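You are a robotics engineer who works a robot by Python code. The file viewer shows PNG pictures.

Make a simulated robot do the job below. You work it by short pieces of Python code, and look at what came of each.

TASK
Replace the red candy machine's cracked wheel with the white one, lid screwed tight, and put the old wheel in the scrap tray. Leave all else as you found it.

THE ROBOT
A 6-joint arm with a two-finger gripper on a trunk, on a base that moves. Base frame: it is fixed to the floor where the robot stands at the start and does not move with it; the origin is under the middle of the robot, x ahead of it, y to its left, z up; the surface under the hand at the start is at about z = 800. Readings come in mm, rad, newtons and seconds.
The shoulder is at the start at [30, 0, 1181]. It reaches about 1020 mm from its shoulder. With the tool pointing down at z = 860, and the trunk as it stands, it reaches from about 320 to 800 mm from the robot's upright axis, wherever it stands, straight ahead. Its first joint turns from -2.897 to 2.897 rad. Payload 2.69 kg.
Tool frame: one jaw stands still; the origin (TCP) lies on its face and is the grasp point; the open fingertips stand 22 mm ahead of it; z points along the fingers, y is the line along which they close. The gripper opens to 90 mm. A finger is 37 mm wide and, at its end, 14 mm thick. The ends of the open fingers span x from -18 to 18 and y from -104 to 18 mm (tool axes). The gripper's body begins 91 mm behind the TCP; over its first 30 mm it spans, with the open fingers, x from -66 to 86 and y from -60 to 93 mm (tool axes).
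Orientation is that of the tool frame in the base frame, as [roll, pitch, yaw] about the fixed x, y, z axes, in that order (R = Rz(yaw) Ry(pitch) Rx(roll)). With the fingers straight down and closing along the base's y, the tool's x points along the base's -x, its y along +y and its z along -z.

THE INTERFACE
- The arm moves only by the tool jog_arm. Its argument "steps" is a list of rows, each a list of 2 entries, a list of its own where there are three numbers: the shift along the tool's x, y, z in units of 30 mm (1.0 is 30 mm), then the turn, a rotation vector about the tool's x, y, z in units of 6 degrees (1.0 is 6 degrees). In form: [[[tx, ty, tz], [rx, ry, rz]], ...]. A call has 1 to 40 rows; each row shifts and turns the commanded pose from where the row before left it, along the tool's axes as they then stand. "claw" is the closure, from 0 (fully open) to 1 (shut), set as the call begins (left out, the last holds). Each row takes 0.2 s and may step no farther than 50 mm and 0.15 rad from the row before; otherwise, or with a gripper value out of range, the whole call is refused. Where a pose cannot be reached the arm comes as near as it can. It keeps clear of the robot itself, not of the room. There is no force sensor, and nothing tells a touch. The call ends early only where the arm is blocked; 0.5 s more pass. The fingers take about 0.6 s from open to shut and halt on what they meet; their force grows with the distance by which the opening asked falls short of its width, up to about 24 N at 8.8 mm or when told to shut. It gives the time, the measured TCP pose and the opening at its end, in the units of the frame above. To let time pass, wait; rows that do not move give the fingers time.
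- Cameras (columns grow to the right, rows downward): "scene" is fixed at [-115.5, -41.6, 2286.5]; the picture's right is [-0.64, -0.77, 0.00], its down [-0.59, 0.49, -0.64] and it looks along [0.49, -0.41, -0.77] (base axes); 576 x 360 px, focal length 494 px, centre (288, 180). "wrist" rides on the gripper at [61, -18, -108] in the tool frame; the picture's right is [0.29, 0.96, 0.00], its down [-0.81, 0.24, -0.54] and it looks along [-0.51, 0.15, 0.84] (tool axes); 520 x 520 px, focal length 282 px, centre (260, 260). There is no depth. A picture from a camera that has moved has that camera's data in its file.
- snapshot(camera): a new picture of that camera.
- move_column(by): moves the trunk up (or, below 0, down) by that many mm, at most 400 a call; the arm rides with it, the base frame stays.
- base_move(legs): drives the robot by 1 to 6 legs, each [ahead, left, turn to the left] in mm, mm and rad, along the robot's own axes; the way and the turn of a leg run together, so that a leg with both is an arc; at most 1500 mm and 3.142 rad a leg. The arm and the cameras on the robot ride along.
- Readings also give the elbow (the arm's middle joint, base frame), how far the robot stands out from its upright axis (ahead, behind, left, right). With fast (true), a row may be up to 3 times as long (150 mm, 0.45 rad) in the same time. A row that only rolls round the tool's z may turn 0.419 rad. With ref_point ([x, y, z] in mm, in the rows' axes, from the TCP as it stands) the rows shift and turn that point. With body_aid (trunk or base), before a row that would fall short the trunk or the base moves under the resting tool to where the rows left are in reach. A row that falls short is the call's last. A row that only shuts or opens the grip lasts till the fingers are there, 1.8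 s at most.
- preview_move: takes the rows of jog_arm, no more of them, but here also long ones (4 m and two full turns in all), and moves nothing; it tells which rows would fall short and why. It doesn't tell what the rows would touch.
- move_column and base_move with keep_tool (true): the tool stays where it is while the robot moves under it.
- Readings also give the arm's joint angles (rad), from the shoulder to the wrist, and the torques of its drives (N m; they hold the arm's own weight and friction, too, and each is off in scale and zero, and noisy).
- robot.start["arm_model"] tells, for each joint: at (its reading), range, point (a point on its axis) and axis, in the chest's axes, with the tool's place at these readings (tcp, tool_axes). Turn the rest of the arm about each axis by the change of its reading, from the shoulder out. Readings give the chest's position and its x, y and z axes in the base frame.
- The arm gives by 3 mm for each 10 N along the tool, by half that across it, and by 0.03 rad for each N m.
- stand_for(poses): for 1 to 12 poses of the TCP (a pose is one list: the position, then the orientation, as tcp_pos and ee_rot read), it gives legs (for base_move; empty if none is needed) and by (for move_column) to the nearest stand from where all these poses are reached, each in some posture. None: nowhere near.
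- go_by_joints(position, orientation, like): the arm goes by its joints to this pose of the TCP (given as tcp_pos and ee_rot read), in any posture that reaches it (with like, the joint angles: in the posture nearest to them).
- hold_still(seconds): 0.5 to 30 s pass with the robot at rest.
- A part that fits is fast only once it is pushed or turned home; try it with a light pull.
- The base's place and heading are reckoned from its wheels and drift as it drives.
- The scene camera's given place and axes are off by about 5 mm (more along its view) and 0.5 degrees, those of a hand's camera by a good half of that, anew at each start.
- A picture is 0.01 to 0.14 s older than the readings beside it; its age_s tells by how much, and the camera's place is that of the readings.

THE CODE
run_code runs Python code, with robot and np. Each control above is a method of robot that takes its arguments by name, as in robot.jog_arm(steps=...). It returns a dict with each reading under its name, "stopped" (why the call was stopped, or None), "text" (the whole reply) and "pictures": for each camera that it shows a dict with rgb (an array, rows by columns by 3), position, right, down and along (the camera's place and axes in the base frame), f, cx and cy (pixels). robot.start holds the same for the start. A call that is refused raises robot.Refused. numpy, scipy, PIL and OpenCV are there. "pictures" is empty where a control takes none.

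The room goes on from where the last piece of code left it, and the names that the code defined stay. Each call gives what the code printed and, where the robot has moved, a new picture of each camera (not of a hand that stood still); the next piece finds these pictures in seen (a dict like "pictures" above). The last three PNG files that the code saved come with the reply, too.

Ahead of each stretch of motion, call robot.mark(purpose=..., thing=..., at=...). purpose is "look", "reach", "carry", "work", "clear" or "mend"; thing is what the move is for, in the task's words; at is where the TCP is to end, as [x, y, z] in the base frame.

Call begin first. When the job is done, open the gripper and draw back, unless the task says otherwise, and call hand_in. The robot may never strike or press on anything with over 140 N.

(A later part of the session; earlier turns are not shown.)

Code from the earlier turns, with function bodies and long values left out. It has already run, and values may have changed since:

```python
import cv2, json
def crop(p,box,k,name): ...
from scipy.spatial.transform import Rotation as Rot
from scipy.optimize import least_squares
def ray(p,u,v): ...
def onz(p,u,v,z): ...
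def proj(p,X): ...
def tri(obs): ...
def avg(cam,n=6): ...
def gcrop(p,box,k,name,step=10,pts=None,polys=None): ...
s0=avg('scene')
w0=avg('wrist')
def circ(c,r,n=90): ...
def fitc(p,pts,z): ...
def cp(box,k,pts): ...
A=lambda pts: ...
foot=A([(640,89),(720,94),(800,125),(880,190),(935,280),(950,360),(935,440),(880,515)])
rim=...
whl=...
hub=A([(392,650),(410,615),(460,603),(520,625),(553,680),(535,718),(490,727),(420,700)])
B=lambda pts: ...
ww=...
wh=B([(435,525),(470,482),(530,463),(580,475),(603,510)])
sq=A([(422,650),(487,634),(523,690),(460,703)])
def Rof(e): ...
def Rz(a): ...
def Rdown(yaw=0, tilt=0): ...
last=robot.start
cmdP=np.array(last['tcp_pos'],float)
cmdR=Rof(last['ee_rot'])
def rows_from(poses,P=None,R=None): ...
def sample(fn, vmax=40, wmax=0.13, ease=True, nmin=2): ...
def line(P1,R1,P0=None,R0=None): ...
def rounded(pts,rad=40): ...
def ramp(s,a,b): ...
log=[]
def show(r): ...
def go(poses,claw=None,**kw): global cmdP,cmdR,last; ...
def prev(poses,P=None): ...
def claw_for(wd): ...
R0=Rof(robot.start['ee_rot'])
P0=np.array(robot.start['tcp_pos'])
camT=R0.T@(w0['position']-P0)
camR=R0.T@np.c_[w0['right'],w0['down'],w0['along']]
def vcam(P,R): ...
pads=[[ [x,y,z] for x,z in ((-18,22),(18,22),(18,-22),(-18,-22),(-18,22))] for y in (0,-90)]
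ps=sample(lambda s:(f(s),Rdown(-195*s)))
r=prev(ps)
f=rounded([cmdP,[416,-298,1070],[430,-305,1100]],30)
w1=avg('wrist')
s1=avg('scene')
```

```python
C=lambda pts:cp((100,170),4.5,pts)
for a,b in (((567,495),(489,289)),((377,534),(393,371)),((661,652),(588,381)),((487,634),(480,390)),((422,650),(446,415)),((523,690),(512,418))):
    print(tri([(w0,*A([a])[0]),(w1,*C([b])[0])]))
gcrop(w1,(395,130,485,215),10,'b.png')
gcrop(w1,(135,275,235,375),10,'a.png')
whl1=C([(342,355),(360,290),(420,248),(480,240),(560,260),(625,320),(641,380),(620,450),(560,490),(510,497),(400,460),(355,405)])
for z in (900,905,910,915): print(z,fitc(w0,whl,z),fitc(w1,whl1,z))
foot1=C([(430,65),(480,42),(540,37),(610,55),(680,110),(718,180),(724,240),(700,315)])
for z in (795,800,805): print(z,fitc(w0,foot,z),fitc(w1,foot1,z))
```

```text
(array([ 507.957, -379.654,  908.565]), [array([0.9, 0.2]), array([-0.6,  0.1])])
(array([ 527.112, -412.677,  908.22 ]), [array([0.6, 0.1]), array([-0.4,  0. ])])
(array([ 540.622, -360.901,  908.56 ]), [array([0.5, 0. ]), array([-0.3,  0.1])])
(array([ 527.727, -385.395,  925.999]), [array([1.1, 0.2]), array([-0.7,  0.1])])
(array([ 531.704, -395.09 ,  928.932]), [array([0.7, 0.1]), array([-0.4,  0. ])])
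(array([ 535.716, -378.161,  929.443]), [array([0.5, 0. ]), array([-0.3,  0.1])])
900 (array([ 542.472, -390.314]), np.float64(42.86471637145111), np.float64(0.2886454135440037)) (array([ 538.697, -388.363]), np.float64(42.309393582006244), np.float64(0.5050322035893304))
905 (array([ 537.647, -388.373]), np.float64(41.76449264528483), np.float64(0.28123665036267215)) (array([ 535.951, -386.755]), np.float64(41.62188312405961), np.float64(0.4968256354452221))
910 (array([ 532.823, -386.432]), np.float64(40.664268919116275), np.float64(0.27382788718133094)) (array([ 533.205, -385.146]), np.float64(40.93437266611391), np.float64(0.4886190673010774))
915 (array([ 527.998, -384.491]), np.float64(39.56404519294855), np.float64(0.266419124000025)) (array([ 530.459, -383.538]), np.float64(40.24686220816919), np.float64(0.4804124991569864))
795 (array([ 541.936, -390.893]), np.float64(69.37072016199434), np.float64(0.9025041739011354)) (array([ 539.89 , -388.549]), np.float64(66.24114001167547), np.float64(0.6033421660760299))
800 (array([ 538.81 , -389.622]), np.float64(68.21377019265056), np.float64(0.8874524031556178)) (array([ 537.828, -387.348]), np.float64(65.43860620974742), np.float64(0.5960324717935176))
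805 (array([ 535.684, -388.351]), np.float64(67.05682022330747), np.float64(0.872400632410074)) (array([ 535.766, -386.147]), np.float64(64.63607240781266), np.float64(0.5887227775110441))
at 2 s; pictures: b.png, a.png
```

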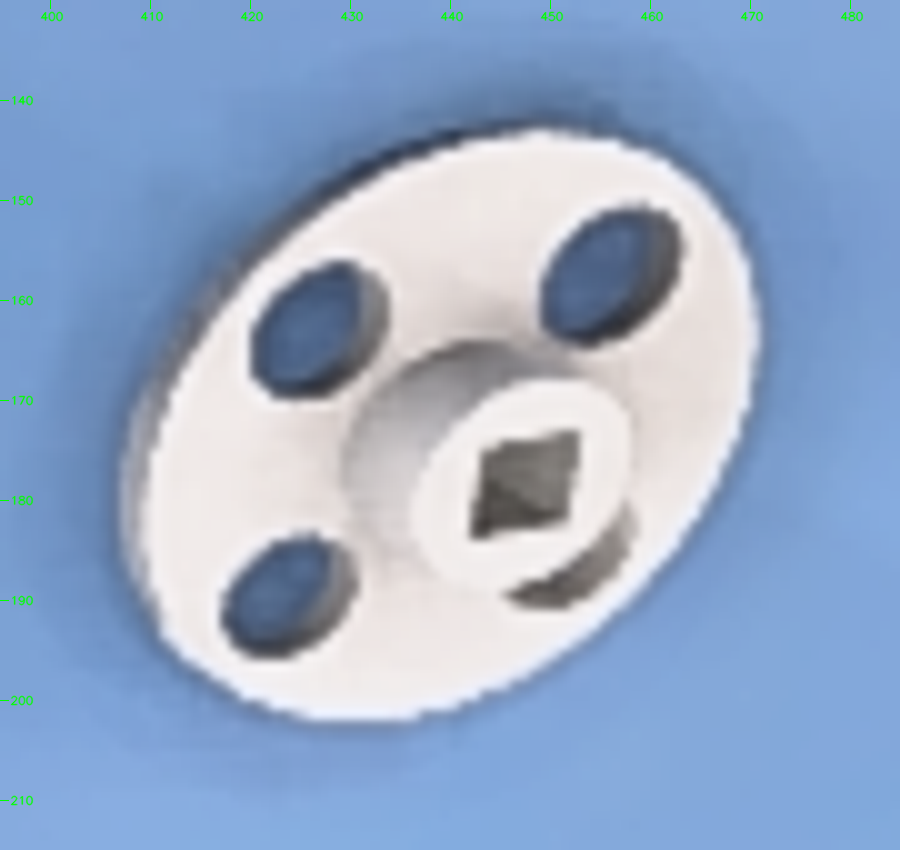

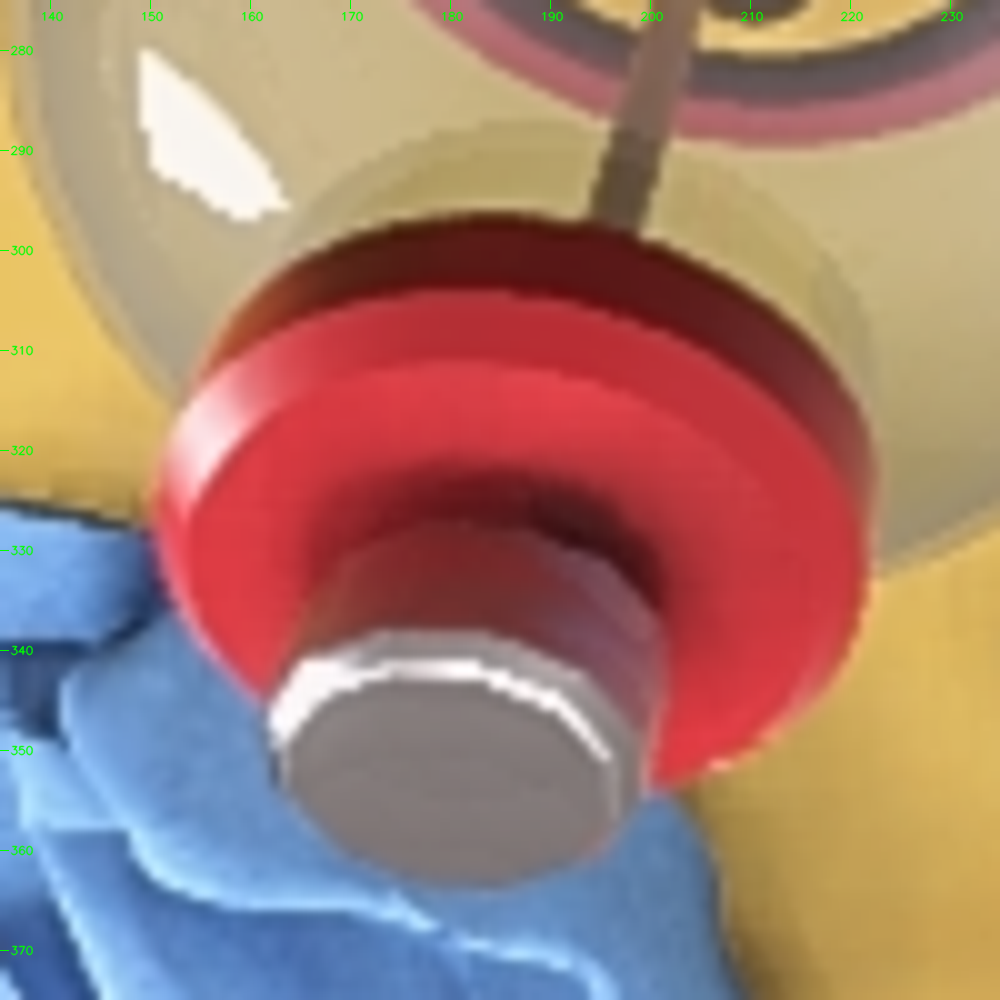

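```python
AX=np.array([534.,-386.])
def fit_on_axis(p,pts,ax=None,z0=1000):
    ax=AX if ax is None else ax
    def res(x): 
        P=np.array([onz(p,u,v,x[0]) for u,v in pts])[:,:2]; return np.linalg.norm(P-ax,axis=1)-x[1]
    r=least_squares(res,[z0,20]); return r.x,np.std(r.fun),fitc(p,pts,r.x[0])
D=lambda pts:cp((135,275),10,pts)
ktop=D([(290,760),(330,700),(430,674),(530,695),(600,750),(612,810),(560,875),(470,890),(370,862),(310,815)])
kbev=D([(268,720),(300,665),(370,635),(430,628),(510,640),(590,685),(640,750)])
kbot=D([(310,600),(350,555),(420,525),(490,520),(560,540),(630,580),(665,630)])
ctop=D([(190,530),(230,450),(330,385),(450,360),(580,378),(700,430)])
cbev=D([(160,480),(210,380),(330,312),(460,290),(600,308),(740,375),(830,460),(868,570),(830,690),(740,765)])
cbot=D([(210,350),(290,265),(400,222),(510,212),(640,238),(760,300),(850,390),(878,470)])
neck=D([(290,225),(360,165),(450,130),(540,120),(680,150),(790,215),(860,300)])
for n,q in dict(ktop=ktop,kbev=kbev,kbot=kbot,ctop=ctop,cbev=cbev,cbot=cbot,neck=neck).items(): print(n,fit_on_axis(w1,q))
E=lambda pts:cp((395,130),10,pts)
for a,b in (((412,333),(320,330)),((623,388),(611,276)),((288,508),(290,597)),((500,496),(483,443)),((567,513),(581,430)),((517,573),(570,527)),((452,557),(470,541))):
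    print(tri([(w0,*B([a])[0]),(w1,*E([b])[0])]))
# globe
gl=C([(290,258),(210,325),(165,420),(160,500),(190,590),(235,650),(560,725),(630,690),(690,620)])
def res(x):
    out=[]
    for u,v in gl:
        o,d=ray(w1,u,v); c=np.r_[AX,x[0]]-o; out.append(np.linalg.norm(c-(c@d)*d)-x[1])
    return out
r=least_squares(res,[960,65]);print(r.x,r.fun)
```

```text
ktop (array([1059.965,   12.577]), np.float64(0.27055548967139725), (array([ 534.179, -385.736]), np.float64(12.583018407216523), np.float64(0.15234796547030105)))
kbev (array([1057.674,   14.832]), np.float64(0.2196741118494978), (array([ 533.685, -386.142]), np.float64(14.657372765815953), np.float64(0.12534043711744905)))
kbot (array([1046.453,   14.864]), np.float64(0.14263056137409807), (array([ 534.045, -385.974]), np.float64(14.88767630952719), np.float64(0.13941535747163347)))
ctop (array([1040.306,   26.125]), np.float64(0.1200601158493313), (array([ 534.177, -385.961]), np.float64(26.26268807891473), np.float64(0.11308349063806977)))
cbev (array([1036.75 ,   30.246]), np.float64(0.22667862736579858), (array([ 534.003, -385.974]), np.float64(30.240394288838853), np.float64(0.22609105268507362)))
cbot (array([1026.936,   30.101]), np.float64(0.18585358920958744), (array([ 533.829, -386.139]), np.float64(30.03825374808409), np.float64(0.12343232620328061)))
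neck (array([1012.675,   28.536]), np.float64(0.1714629440437649), (array([ 533.688, -386.071]), np.float64(28.32974586945455), np.float64(0.11685520082962081)))
(array([506.349, -84.653, 812.403]), [array([-0.,  0.]), array([ 0., -0.])])
(array([506.406, -46.939, 812.523]), [array([-0.2,  0.1]), array([ 0.2, -0.2])])
(array([544.414, -84.114, 811.674]), [array([-0.2,  0.1]), array([ 0.1, -0.2])])
(array([517.703, -73.425, 834.639]), [array([-0.2,  0.1]), array([ 0.1, -0.2])])
(array([519.242, -59.646, 832.382]), [array([-0.3,  0.1]), array([ 0.2, -0.3])])
(array([533.631, -57.647, 830.08 ]), [array([-0.2,  0.1]), array([ 0.1, -0.2])])
(array([531.428, -72.516, 833.477]), [array([-0.2,  0.1]), array([ 0.2, -0.2])])
[953.73   66.484] [-1.865  0.713  1.8    1.754  0.346 -0.968 -1.323  0.043 -0.501]
at 2 s; pictures: none, as the robot has not moved
```

```python
gcrop(w1,(235,185,335,370),6,'a.png')
gcrop(w1,(0,110,110,470),3,'b.png')
R1=Rof(last['ee_rot']);P1=np.array(last['tcp_pos'])
print(R1.T@(w1['position']-P1),R1.T@np.c_[w1['right'],w1['down'],w1['along']])
tc=vcam(np.zeros(3),np.eye(3))
def onplane(p,u,v,k,val):
    o,d=ray(p,u,v); return o+d*(val-o[k])/d[k]
for y in (0,1,2,3,4):
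    print(y,[onplane(tc,u,v,1,y).round(1) for u,v in ((276,199),(287,285),(256,355),(256.5,253))])
```

```text
[  61.787  -18.59  -107.747] [[ 0.288 -0.808 -0.514]
 [ 0.958  0.243  0.156]
 [-0.001 -0.537  0.844]]
0 [array([23.9,  0. , -2.7]), array([ 23.4,   0. , -57.2]), array([ -1.8,   0. , -57.2]), array([-3.1,  0. , -0.5])]
1 [array([21.9,  1. ,  3.4]), array([ 21.3,   1. , -54.2]), array([ -5.3,   1. , -54.2]), array([-6.7,  1. ,  5.7])]
2 [array([19.8,  2. ,  9.5]), array([ 19.3,   2. , -51.2]), array([ -8.8,   2. , -51.2]), array([-10.3,   2. ,  11.9])]
3 [array([17.8,  3. , 15.6]), array([ 17.2,   3. , -48.3]), array([-12.4,   3. , -48.3]), array([-13.9,   3. ,  18.1])]
4 [array([15.7,  4. , 21.7]), array([ 15.1,   4. , -45.3]), array([-15.9,   4. , -45.3]), array([-17.5,   4. ,  24.3])]
at 2 s; pictures: a.png, b.png
```

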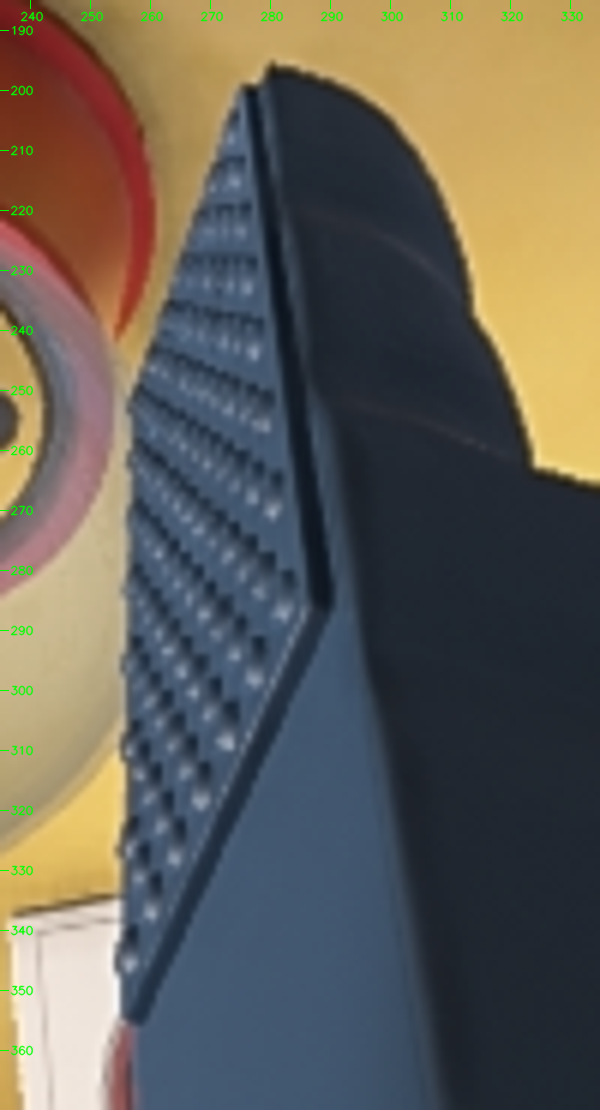

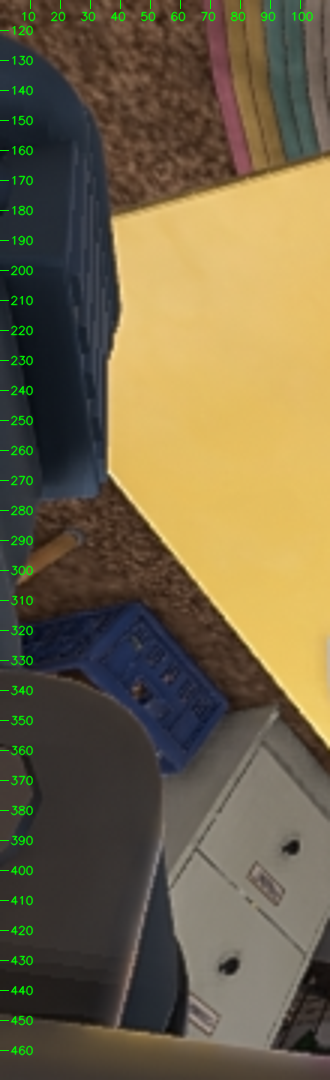

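```python
def tcp_for(c,R,off): # object point c at tool coords off
    return np.array(c,float)-R@np.array(off,float)
Rg=Rdown(-195)
Pg=tcp_for([*AX,1108],Rg,[0,-21,0])
robot.mark(purpose='reach',thing='lid',at=list(Pg))
f=rounded([cmdP,[490,-350,1122],Pg],60)
ps=sample(lambda s:(f(s),Rdown(-28-167*s)),wmax=0.145)
prev(ps)
go(ps,claw=claw_for(52))
w2=avg('wrist');s2=avg('scene')
gcrop(w2,(100,90,330,330),4.5,'a.png')
gcrop(s2,(180,230,290,340),8,'b.png')
```

```text
every row is in reach
stopped None t 7.4 tcp [529.1, -404.1, 1106.1] rot [-3.138, 0.0, -0.264] w 51.8 
 q [0.661, 0.728, 0.0, 1.279, -0.007, 1.147, 2.749] 
 tq [0.81, -25.98, 0.27, -8.95, -0.27, -0.01, -0.04]
 err [ 0.535  2.184 -1.9  ] [ 0.199 -0.053 -0.126]
at 7 s; pictures: scene, wrist, a.png, b.png
```

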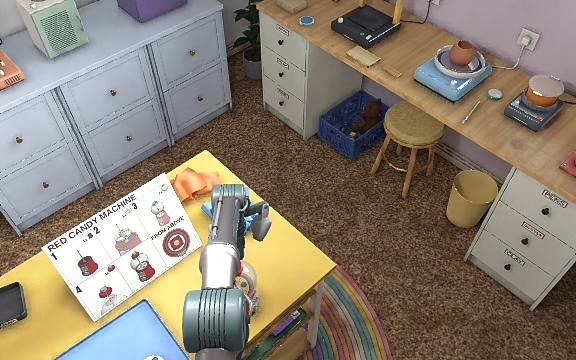

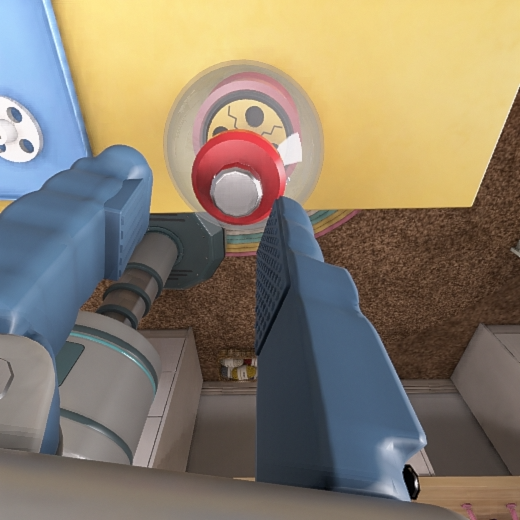

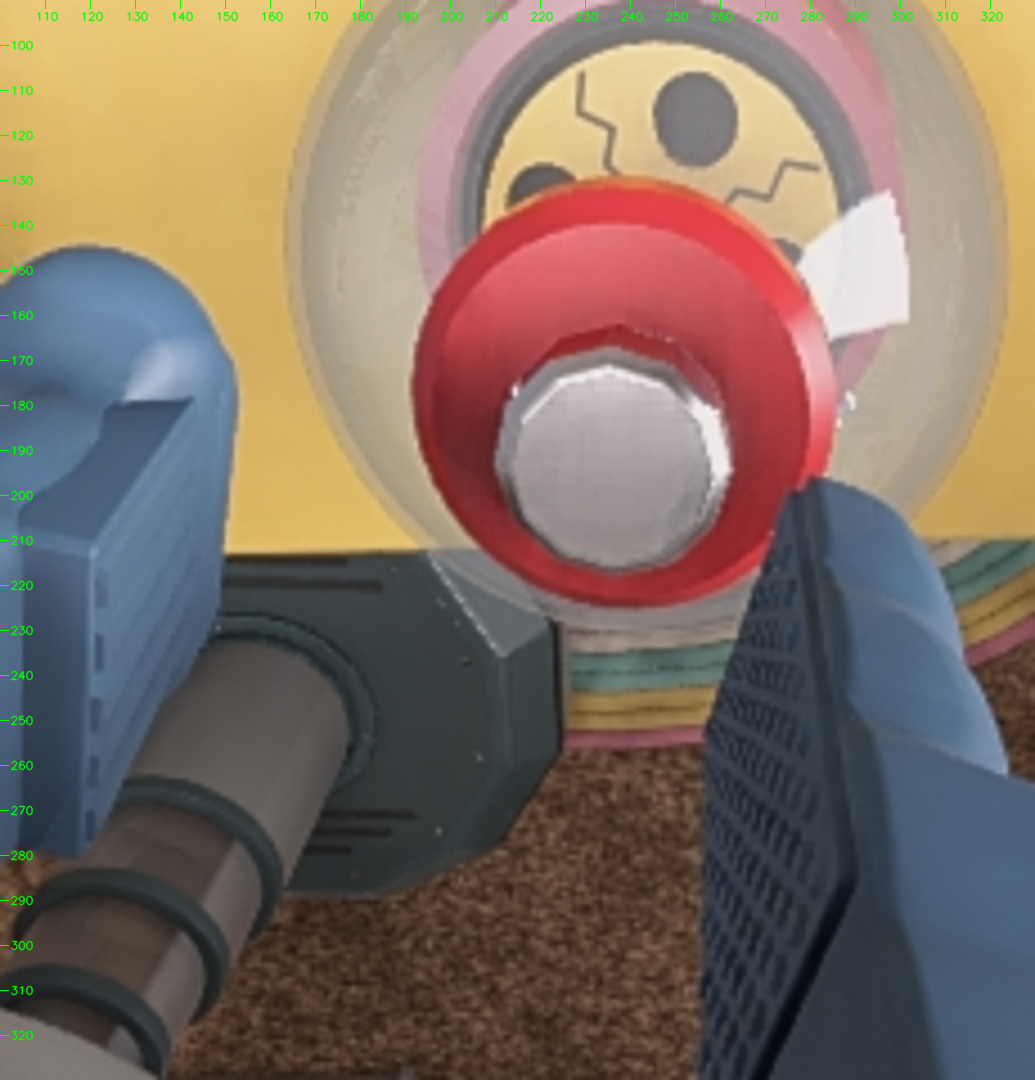

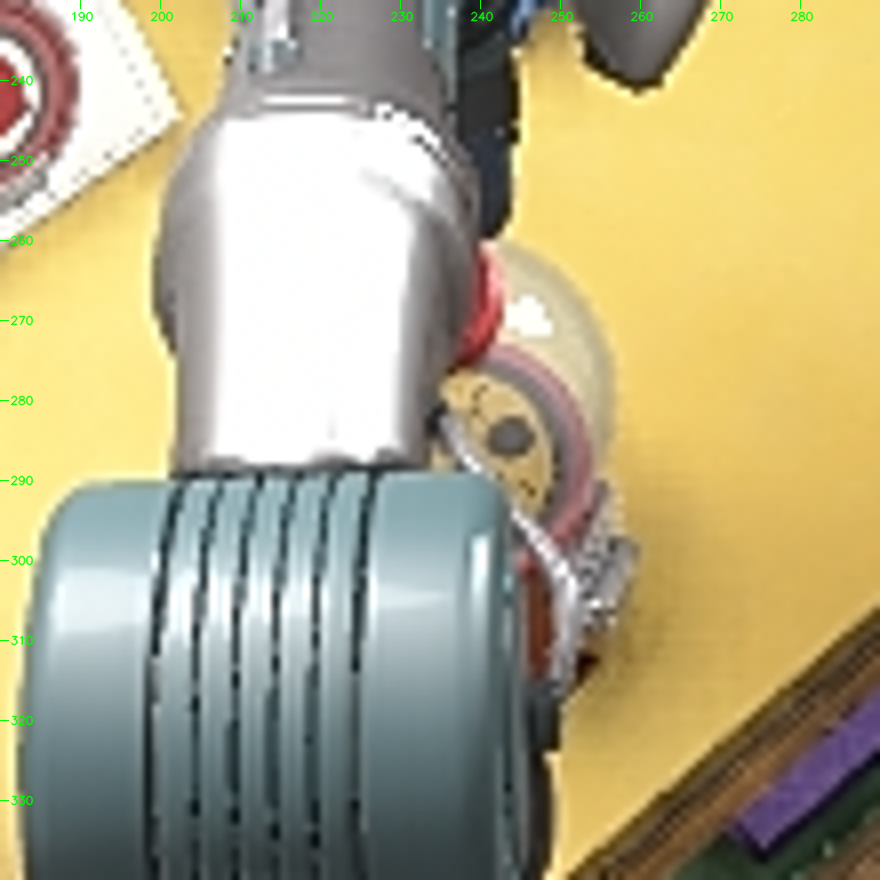

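```python
from scipy.ndimage import map_coordinates, gaussian_filter
F=lambda pts:cp((100,90),4.5,pts)
print(tri([(w1,*D([(452,783)])[0]),(w2,*F([(611,472)])[0])]))
print(onz(w2,*F([(611,472)])[0],1060),onz(w2,*F([(696,119)])[0],908.5))
gcrop(w2,(0,85,60,175),10,'a.png')
gcrop(w2,(195,85,305,235),7,'b.png')
gcrop(w1,(165,215,255,290),11,'c.png')
R2=Rof(last['ee_rot']);P2=np.array(last['tcp_pos'])
print(R2.T@(w2['position']-P2),R2.T@np.c_[w2['right'],w2['down'],w2['along']])
```

```text
(array([ 537.821, -388.408, 1056.395]), [array([-0.3, -0. ]), array([-0.3, -0.2])])
[ 538.995 -388.911 1060.   ] [ 564.075 -396.126  908.5  ]
[  61.613  -19.63  -107.23 ] [[ 0.287 -0.808 -0.515]
 [ 0.958  0.242  0.154]
 [ 0.    -0.537  0.843]]
at 7 s; pictures: a.png, b.png, c.png
```

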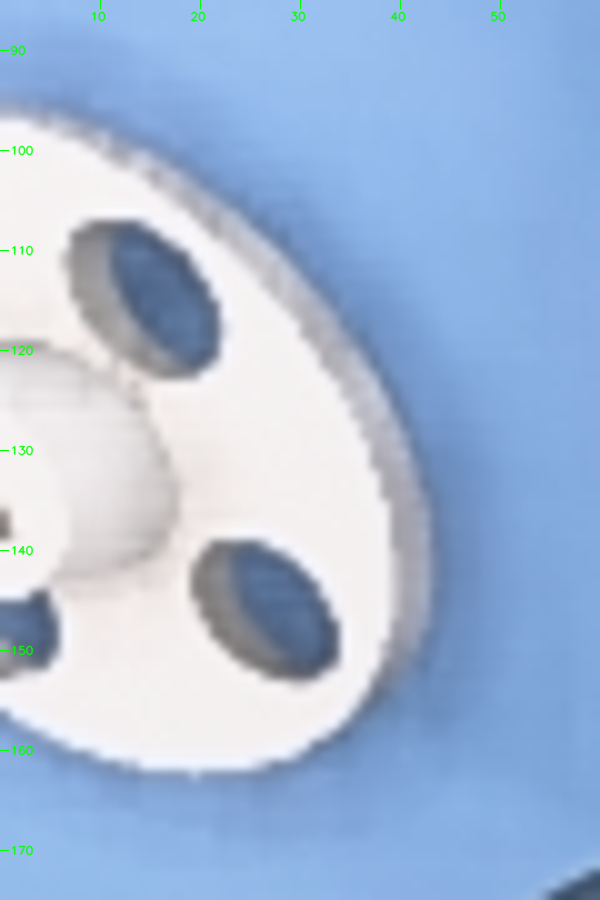

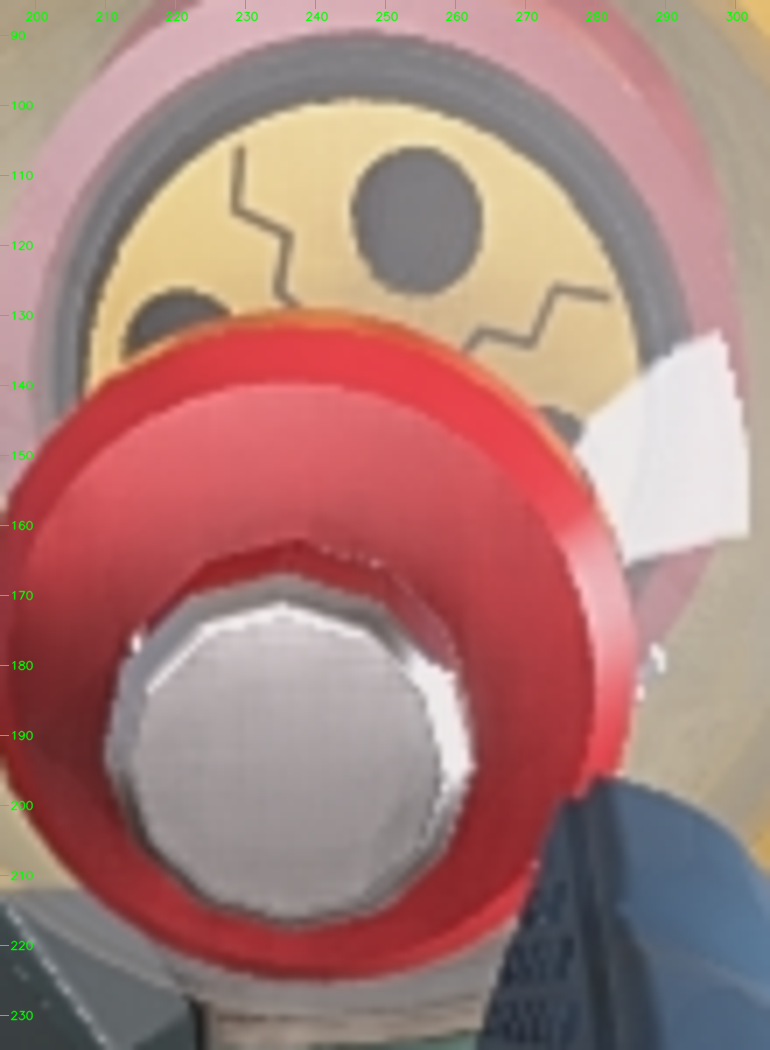

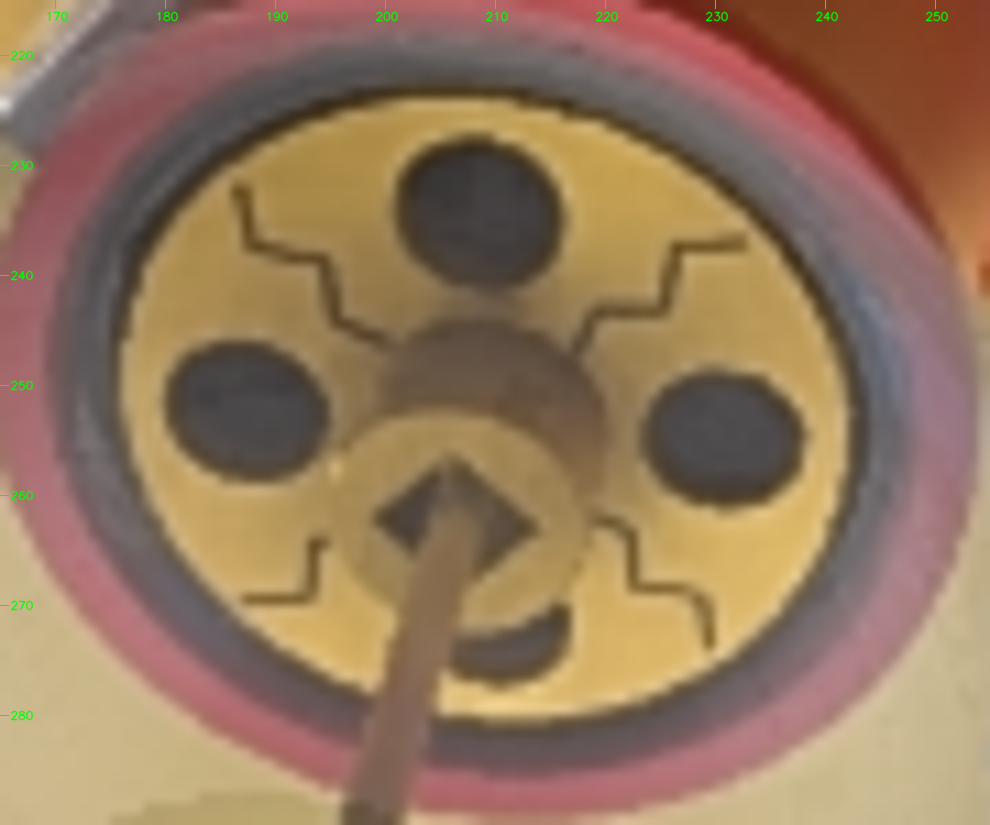

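```python
G=lambda pts:cp((165,215),11,pts); H=lambda pts:cp((195,85),7,pts); I_=lambda pts:cp((0,85),10,pts)
views={0:w0,1:w1,2:w2}
OBS={ # name: {view:(u,v)}
'hA':{0:A([(567,495)])[0],1:G([(479,213)])[0]},
'hB':{0:A([(377,534)])[0],1:G([(247,411)])[0]},
'hC':{0:A([(661,652)])[0],1:G([(724,439)])[0]},
'hD':{2:H([(417,220)])[0]},
'c31':{0:A([(608,741)])[0],1:G([(710,648)])[0],2:H([(241,147)])[0]},
'c32':{0:A([(613,720)])[0],1:G([(703,595)])[0],2:H([(236,210)])[0]},
'c33':{0:A([(578,699)])[0],1:G([(634,585)])[0],2:H([(289,236)])[0]},
'c41':{0:A([(332,624)])[0],1:G([(241,600)])[0],2:H([(610,298)])[0]},
'c42':{0:A([(378,637)])[0],1:G([(310,598)])[0],2:H([(555,291)])[0]},
'c43':{0:A([(388,613)])[0],1:G([(317,543)])[0],2:H([(533,342)])[0]},
'knob':{1:D([(452,783)])[0],2:H([(288,762)])[0]},
'w1':{0:B([(412,333)])[0],1:E([(320,330)])[0],2:I_([(265,610)])[0]},
'w2':{0:B([(288,508)])[0],1:E([(290,597)])[0],2:I_([(143,300)])[0]},
'w3':{0:B([(623,388)])[0],1:E([(611,276)])[0]},
}
INIT={'hD':np.array([560,-393,908.])}
def corr(p,x,dv=None):
    M=np.c_[p['right'],p['down'],p['along']]; Rt=M@camR.T
    pos=p['position']+Rt@x[:3]; M2=Rt@Rot.from_rotvec(np.radians(x[3:6])).as_matrix()@camR
    if dv is not None: pos=pos+dv[:3]; M2=Rot.from_rotvec(np.radians(dv[3:6])).as_matrix()@M2
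    q=dict(p); q.update(position=pos,right=M2[:,0],down=M2[:,1],along=M2[:,2]); return q
def bundle(extra=None,sp=0.4,sr=0.06,verbose=True):
    names=list(OBS); vs=list(views)
    X0=[INIT[n] if n in INIT else tri([(views[v],*uv) for v,uv in OBS[n].items()])[0] for n in names]
    x0=np.r_[np.zeros(6+6*len(vs)),np.ravel(X0)]
    def un(x): return {v:corr(views[v],x[:6],x[6+6*i:12+6*i]) for i,v in enumerate(vs)},dict(zip(names,x[6+6*len(vs):].reshape(-1,3)))
    def res(x):
        cs,X=un(x); out=[x[:3]/3,x[3:6]/0.3,(x[6:6+6*len(vs)].reshape(-1,6)/[sp,sp,sp,sr,sr,sr]).ravel()]
        for n in names:
            for v,uv in OBS[n].items(): out.append((proj(cs[v],X[n])-uv)/0.3)
        c=(X['hB']+X['hC'])/2
        out.append((X['hA']+X['hD']-2*c)/0.3); out.append((X['knob'][:2]-c[:2])/0.7)
        out.append(np.array([X[n][2]-c[2] for n in names if n[0] in 'hc' and len(n)<4])/0.3)
        out.append(np.array([X['w1'][2]-X['w2'][2],X['w1'][2]-X['w3'][2]])/0.2)
        if extra: out.append(extra(x,cs,X))
        return np.concatenate(out)
    r=least_squares(res,x0); cs,X=un(r.x)
    cov=np.linalg.pinv(r.jac.T@r.jac)
    if verbose:
        print('cost',2*r.cost,len(r.fun)-len(x0),'mount',r.x[:6],'sd',np.sqrt(np.diag(cov))[:6]); print(r.x[6:6+6*len(vs)].reshape(-1,6))
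        for n in names: print(n,X[n],[np.round(proj(cs[v],X[n])-uv,1).tolist() for v,uv in OBS[n].items()])
    return r.x[:6],cs,X
mount,cs,X=bundle()
camT=np.array([61.,-18.4,-107.9])
tc=corr(vcam(np.zeros(3),np.eye(3)),mount)
for y in (0,1,2,3,4):
    print(y,[onplane(tc,u,v,1,y).round(1) for u,v in ((276,199),(287,285),(256,355),(256.5,253))])
```

```text
cost 20.68778684228086 45 mount [-3.679 -0.424  0.004  0.081  0.148  0.004] sd [0.947 0.699 3.    0.055 0.161 0.289]
[[-0.039 -0.173 -0.107 -0.014  0.01  -0.021]
 [ 0.109  0.142 -0.062  0.02  -0.013  0.013]
 [-0.07   0.03   0.169  0.014 -0.002  0.008]]
hA [ 509.509 -380.594  909.988] [[0.1, -0.1], [-0.2, -0.1]]
hB [ 528.472 -413.055  909.92 ] [[-0.0, 0.2], [-0.0, 0.1]]
hC [ 542.324 -361.86   909.883] [[-0.0, 0.3], [-0.1, 0.1]]
hD [ 561.459 -394.34   909.851] [[-0.0, 0.1]]
c31 [ 569.654 -370.335  909.687] [[-0.2, 0.2], [0.1, -0.1], [-0.1, 0.1]]
c32 [ 562.267 -369.452  910.102] [[0.0, -0.3], [-0.0, 0.1], [-0.1, -0.1]]
c33 [ 559.151 -376.63   909.883] [[-0.2, 0.0], [0.1, -0.1], [-0.1, -0.0]]
c41 [ 552.551 -421.731  910.004] [[0.0, -0.1], [0.2, 0.1], [0.2, 0.0]]
c42 [ 553.411 -413.703  910.034] [[-0.2, -0.1], [0.2, -0.2], [-0.1, -0.2]]
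c43 [ 546.62  -411.251  910.071] [[0.4, -0.1], [-0.3, 0.1], [0.2, -0.0]]
knob [ 536.367 -387.545 1059.697] [[0.0, -0.0], [-0.0, 0.1]]
w1 [508.362 -87.004 812.987] [[0.1, -0.1], [-0.0, 0.2], [-0.0, 0.1]]
w2 [545.714 -87.035 812.996] [[-0.0, 0.0], [-0.0, -0.1], [-0.0, -0.1]]
w3 [508.404 -49.367 812.99 ] [[-0.0, -0.0], [0.0, -0.0]]
0 [array([18.9,  0. ,  8. ]), array([ 18.4,   0. , -51.8]), array([ -9. ,   0. , -51.7]), array([-10.6,   0. ,  10.4])]
1 [array([16.9,  1. , 14.1]), array([ 16.3,   1. , -48.8]), array([-12.5,   1. , -48.7]), array([-14.2,   1. ,  16.7])]
2 [array([14.8,  2. , 20.3]), array([ 14.2,   2. , -45.8]), array([-16.1,   2. , -45.7]), array([-17.8,   2. ,  22.9])]
3 [array([12.8,  3. , 26.4]), array([ 12.2,   3. , -42.8]), array([-19.6,   3. , -42.7]), array([-21.4,   3. ,  29.2])]
4 [array([10.7,  4. , 32.6]), array([ 10.1,   4. , -39.8]), array([-23.1,   4. , -39.7]), array([-25.1,   4. ,  35.5])]
at 7 s; pictures: none, as the robot has not moved
```

```python
AX=np.array([535.9,-387.5])
mount=mount.copy()
tc=corr(vcam(np.zeros(3),np.eye(3)),mount)
for n,q,x in (('near tip',(192,400),15.5),('near rear',(95,548),15.5),('far tip',(222,600),-15.5),('far rear',(85,855),-15.5),('finger end',(225,340),15),('finger end2',(140,255),15),('finger end3',(237,390),5)):
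    print(n,onplane(tc,*F([q])[0],0,x))
# opening 90
for n,q,x in (('near tip',(24,158),15.5),('near rear',(24,199),15.5),('far tip',(40,212),-15.5),('far rear',(35,272),-15.5)):
    print(n,onplane(tc,*q,0,x))
c2=cs[2]
for q in H([(281,603),(365,626),(423,685),(443,764),(205,626),(148,690)]):
    d=onz(c2,*q,1059.7)[:2]-X['knob'][:2]; print(np.linalg.norm(d),np.degrees(np.arctan2(d[1],d[0]))%30)
def tcp_cam(p):
    M=np.c_[p['right'],p['down'],p['along']]; Rt=M@camR.T
    return p['position']-Rt@camT,Rt
print(tcp_cam(w2)[0],cmdP,tcp_cam(w1)[0]-[430,-305,1100],tcp_cam(w0)[0]-P0)
c1=cs[1]
for n,q in dict(ktop=ktop,kbev=kbev,kbot=kbot,ctop=ctop,cbev=cbev,cbot=cbot,neck=neck).items(): print(n,fit_on_axis(c1,q,X['knob'][:2])[0])
```

```text
near tip [ 15.5   -51.797  -2.728]
near rear [ 15.5   -47.961 -31.603]
far tip [-15.5   -54.286  20.779]
far rear [-15.5   -50.183 -25.176]
finger end [ 15.    -54.927  15.402]
finger end2 [ 15.    -69.637  33.736]
finger end3 [  5.    -57.48   29.987]
near tip [ 15.5   -85.69  -13.203]
near rear [ 15.5   -69.478 -38.135]
far tip [-15.5   -95.954   6.326]
far rear [-15.5   -75.025 -30.452]
12.645600195717394 1.3724401551946823
12.66764657506771 0.9166843525283959
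12.59336935165484 1.5967898131551834
12.45330357793184 1.1423709230826233
12.390286301073369 0.11214750258195139
12.25081871176255 2.892297790201141
[ 529.756 -402.778 1105.584] [ 528.565 -406.284 1108.   ] [ 2.063  3.023 -0.26 ] [1.623 1.001 0.807]
ktop [1059.81    12.524]
kbev [1057.616   14.855]
kbot [1046.423   14.903]
ctop [1040.333   26.174]
cbev [1036.577   30.12 ]
cbot [1026.925   30.081]
neck [1012.774   28.608]
at 7 s; pictures: none, as the robot has not moved
```

```python
def meas():
    p=robot.snapshot(camera='wrist')['pictures']['wrist']; Pc,Rc=tcp_cam(p)
    return 0.7*Pc+0.3*np.array(last['tcp_pos']),Rc
off=meas()[0]-cmdP; print('off',off)
KN=np.array([536.2,-387.5])
Pa=tcp_for([*KN,1080],Rg,[0,-19,0])-off; Pb=tcp_for([*KN,1068.8],Rg,[0,-14.5,0])-off
robot.mark(purpose='reach',thing='lid',at=list(Pb+off))
f=rounded([cmdP,Pa,Pb],8)
go(sample(lambda s:(f(s),Rg),vmax=12))
w3=avg('wrist'); Pm,Rm=meas(); print(Pm,Pm-cmdP, 'knob in tool',Rm.T@(np.r_[KN,1059.7]-Pm))
c3=corr(w3,mount)
gcrop(w3,(130,150,330,330),5,'a.png',polys=[proj(c3,circ([*KN,1059.7],12.5)),proj(c3,circ([*KN,1036.6],30.1))])
```

```text
off [ 0.994  3.11  -2.261]
stopped None t 8.9 tcp [533.9, -402.8, 1069.9] rot [-3.138, 0.0, -0.262] w 51.8 
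 q [0.656, 0.768, 0.0, 1.306, -0.009, 1.079, 2.752] 
 tq [0.04, -27.35, 0.07, -8.19, -0.07, -0.11, 0.09]
 err [ 2.447  1.816 -1.161] [ 0.199 -0.053 -0.011]
[ 533.66  -402.792 1069.287] [ 2.208  1.824 -1.775] knob in tool [ -1.523 -15.404   9.625]
at 9 s; pictures: scene, wrist, a.png
```

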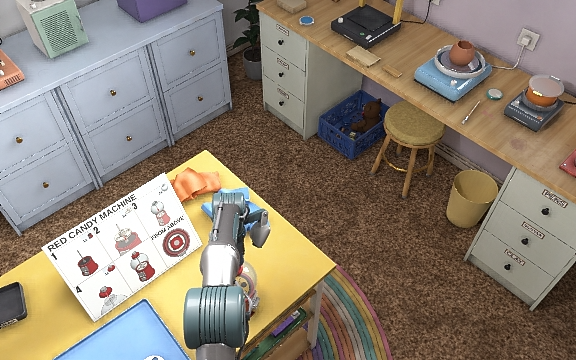

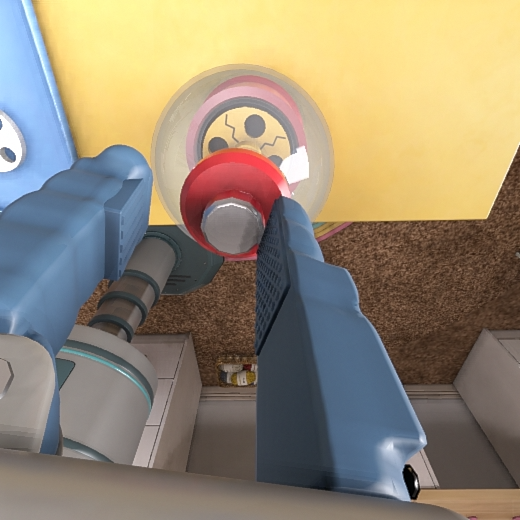

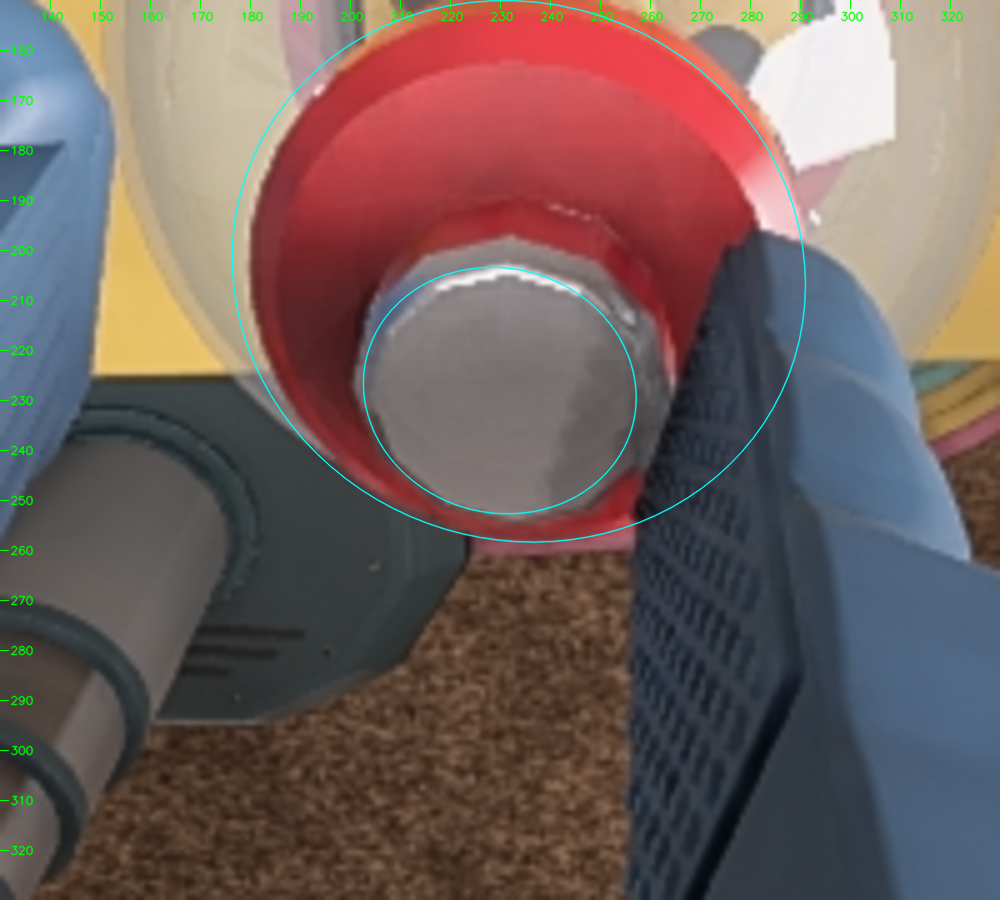

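```python
def edges(p,pred,sr=3.0,sig=0.6,minmag=8,chan=None):
    img=np.stack([gaussian_filter(p['rgb'][...,k].astype(float),sig) for k in range(3)],-1)
    t=np.gradient(pred,axis=0); n=np.c_[t[:,1],-t[:,0]]; n/=np.linalg.norm(n,axis=1)[:,None]
    ss=np.arange(-sr,sr+.01,0.1); out=[]
    for q,nn in zip(pred,n):
        pts=q[None]+ss[:,None]*nn[None]
        if pts.min()<2 or pts.max()>517: continue
        v=np.stack([map_coordinates(img[...,k],[pts[:,1]-.5,pts[:,0]-.5],order=3,prefilter=False) for k in range(3)],-1)
        g=np.gradient(v,0.1,axis=0); g=np.linalg.norm(g,axis=1) if chan is None else g@np.array(chan)
        i=np.argmax(g)
        if g[i]>minmag and 0<i<len(ss)-1: out.append(pts[i])
    return np.array(out)
def ell(pts,n=60):
    (cx,cy),(a,b),ang=cv2.fitEllipse(np.array(pts,np.float32)); t=np.linspace(0,2*np.pi,n,endpoint=False); an=np.radians(ang)
    return np.c_[cx+a/2*np.cos(t)*np.cos(an)-b/2*np.sin(t)*np.sin(an),cy+a/2*np.cos(t)*np.sin(an)+b/2*np.sin(t)*np.cos(an)]
J=lambda pts:cp((130,150),5,pts)
ctop2=F([(432,390),(450,310),(520,245),(620,222),(720,250),(785,320),(810,420)])
cbev2=F([(413,380),(440,480),(510,570),(630,607),(740,570),(835,420),(425,300)])
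ctop3=J([(275,290),(300,195),(380,105),(520,60),(640,90),(720,160),(300,385)])
cbev3=J([(250,270),(270,360),(330,450),(430,515),(530,537),(600,527),(262,190)])
views[3]=w3
for n,v,q in (('ctop',2,ctop2),('cbev',2,cbev2),('ctop',3,ctop3),('cbev',3,cbev3)):
    c=corr(views[v],mount)
    print(n,v,[fitc(c,q,z) for z in ((1040.3,1035) if n=='ctop' else (1036.6,1031))])
gcrop(w3,(170,100,310,270),6.5,'a.png')
gcrop(w2,(180,85,300,235),7,'b.png',polys=[proj(cs[2],circ([*KN,1059.7],12.5)),proj(cs[2],circ([*KN,1036.6],30.1)),proj(cs[2],circ([*KN,1040.3],26.2)),proj(cs[2],circ([535.4,-387.5,909.9],41))])
gcrop(w1,(135,275,235,375),10,'c.png',polys=[proj(cs[1],circ([*KN,1059.7],12.5)),proj(cs[1],circ([*KN,1036.6],30.1)),proj(cs[1],circ([*KN,1040.3],26.2))])
```

```text
ctop 2 [(array([ 536.121, -387.283]), np.float64(26.095144035251455), np.float64(0.2241088658142782)), (array([ 534.467, -386.887]), np.float64(26.894091511351032), np.float64(0.23097034212849285))]
cbev 2 [(array([ 536.617, -387.465]), np.float64(29.555072670499428), np.float64(0.4872548657329101)), (array([ 534.921, -387.061]), np.float64(30.491163414847488), np.float64(0.5026875724982006))]
ctop 3 [(array([ 535.653, -388.693]), np.float64(25.825228191958015), np.float64(0.22638414138626117)), (array([ 533.395, -388.261]), np.float64(26.827218904059787), np.float64(0.23516759938153362))]
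cbev 3 [(array([ 535.8  , -388.057]), np.float64(28.783826688284126), np.float64(0.11793347645230681)), (array([ 533.483, -387.587]), np.float64(29.93270331440861), np.float64(0.12264066900190042))]
at 9 s; pictures: a.png, b.png, c.png
```

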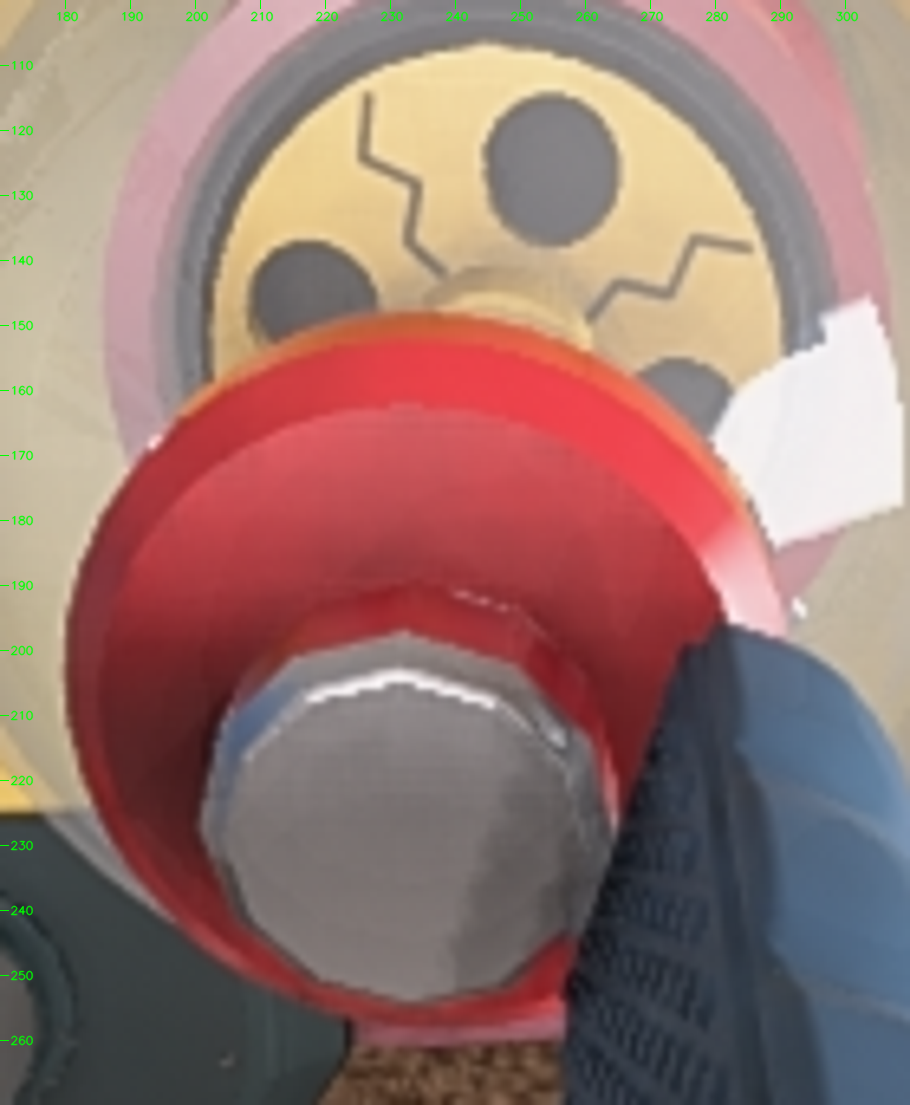

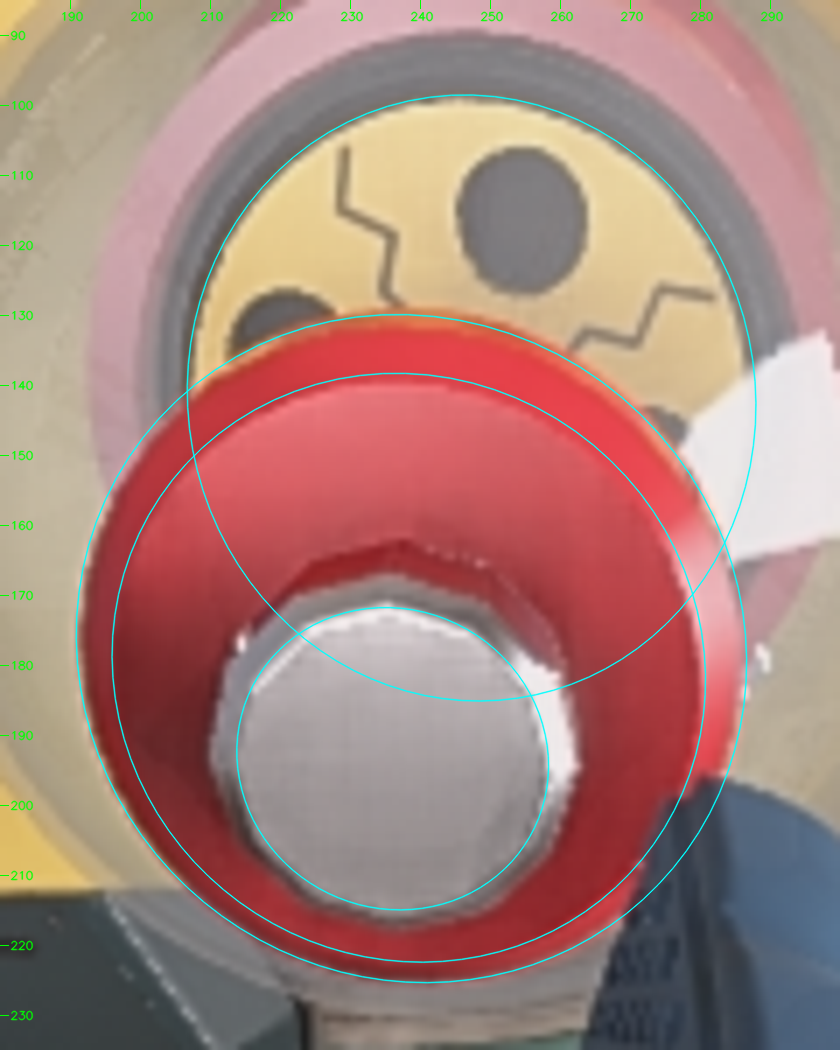

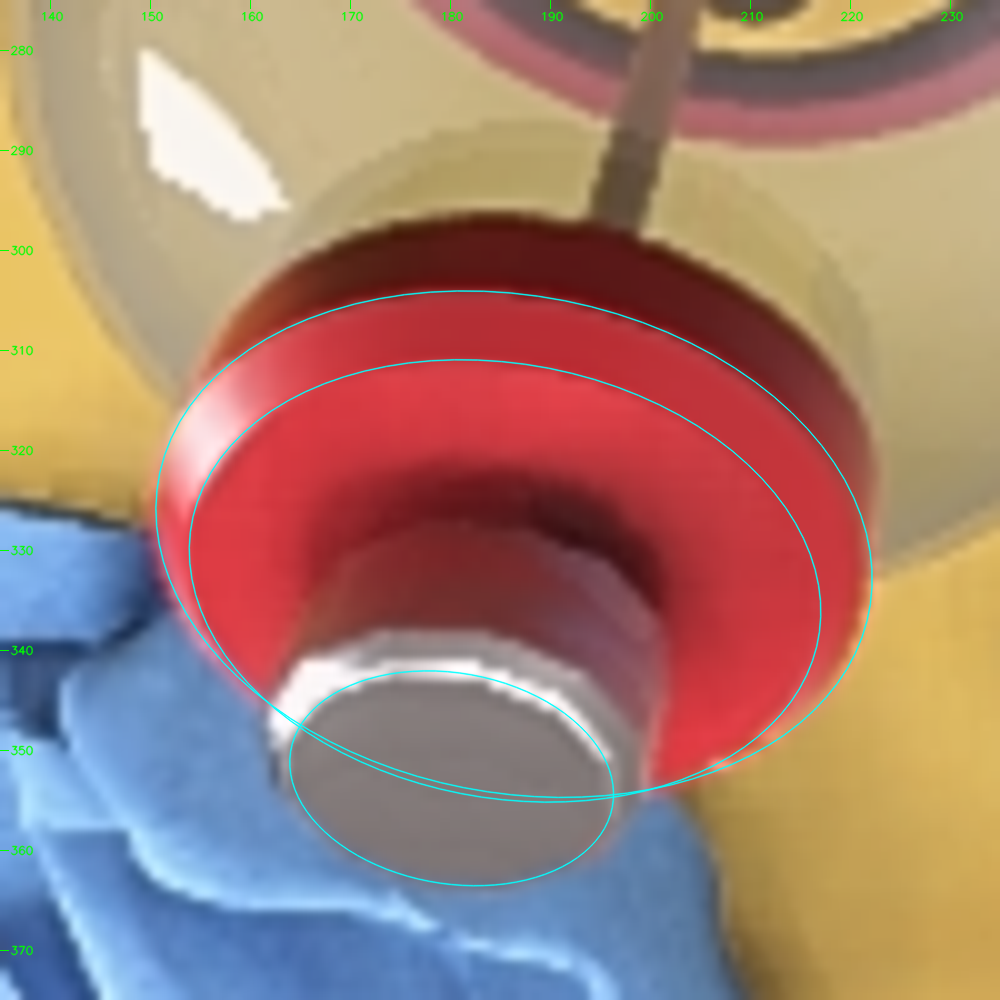

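```python
robot.mark(purpose='work',thing='lid',at=list(cmdP+[2,2,-2]))
Pn=cmdP+Rg@np.array([-0.5,-0.8,0.8])
go([(Pn,Rg)]*5,claw=1.0)
w4=avg('wrist',3)
def turn(deg,piv,dz=0,wmax=0.3):
    P_,R_=cmdP.copy(),cmdR.copy(); c=P_+R_@np.array(piv,float)
    return sample(lambda s:(c+Rz(deg*s)@(P_-c)+[0,0,dz*s],Rz(deg*s)@R_),wmax=wmax)
gcrop(w4,(130,100,330,300),5,'a.png')
print(last['gripper_width'])
```

```text
stopped None t 10.0 tcp [533.8, -402.3, 1069.6] rot [3.139, -0.003, -0.263] w 27.6 
 q [0.653, 0.764, 0.0, 1.314, -0.014, 1.07, 2.758] 
 tq [-0.63, -25.66, 0.21, -7.69, 0.12, 0.47, -0.04]
 err [ 2.623  1.414 -0.661] [-0.188 -0.127 -0.069]
27.6
at 10 s; pictures: scene, wrist, a.png
```

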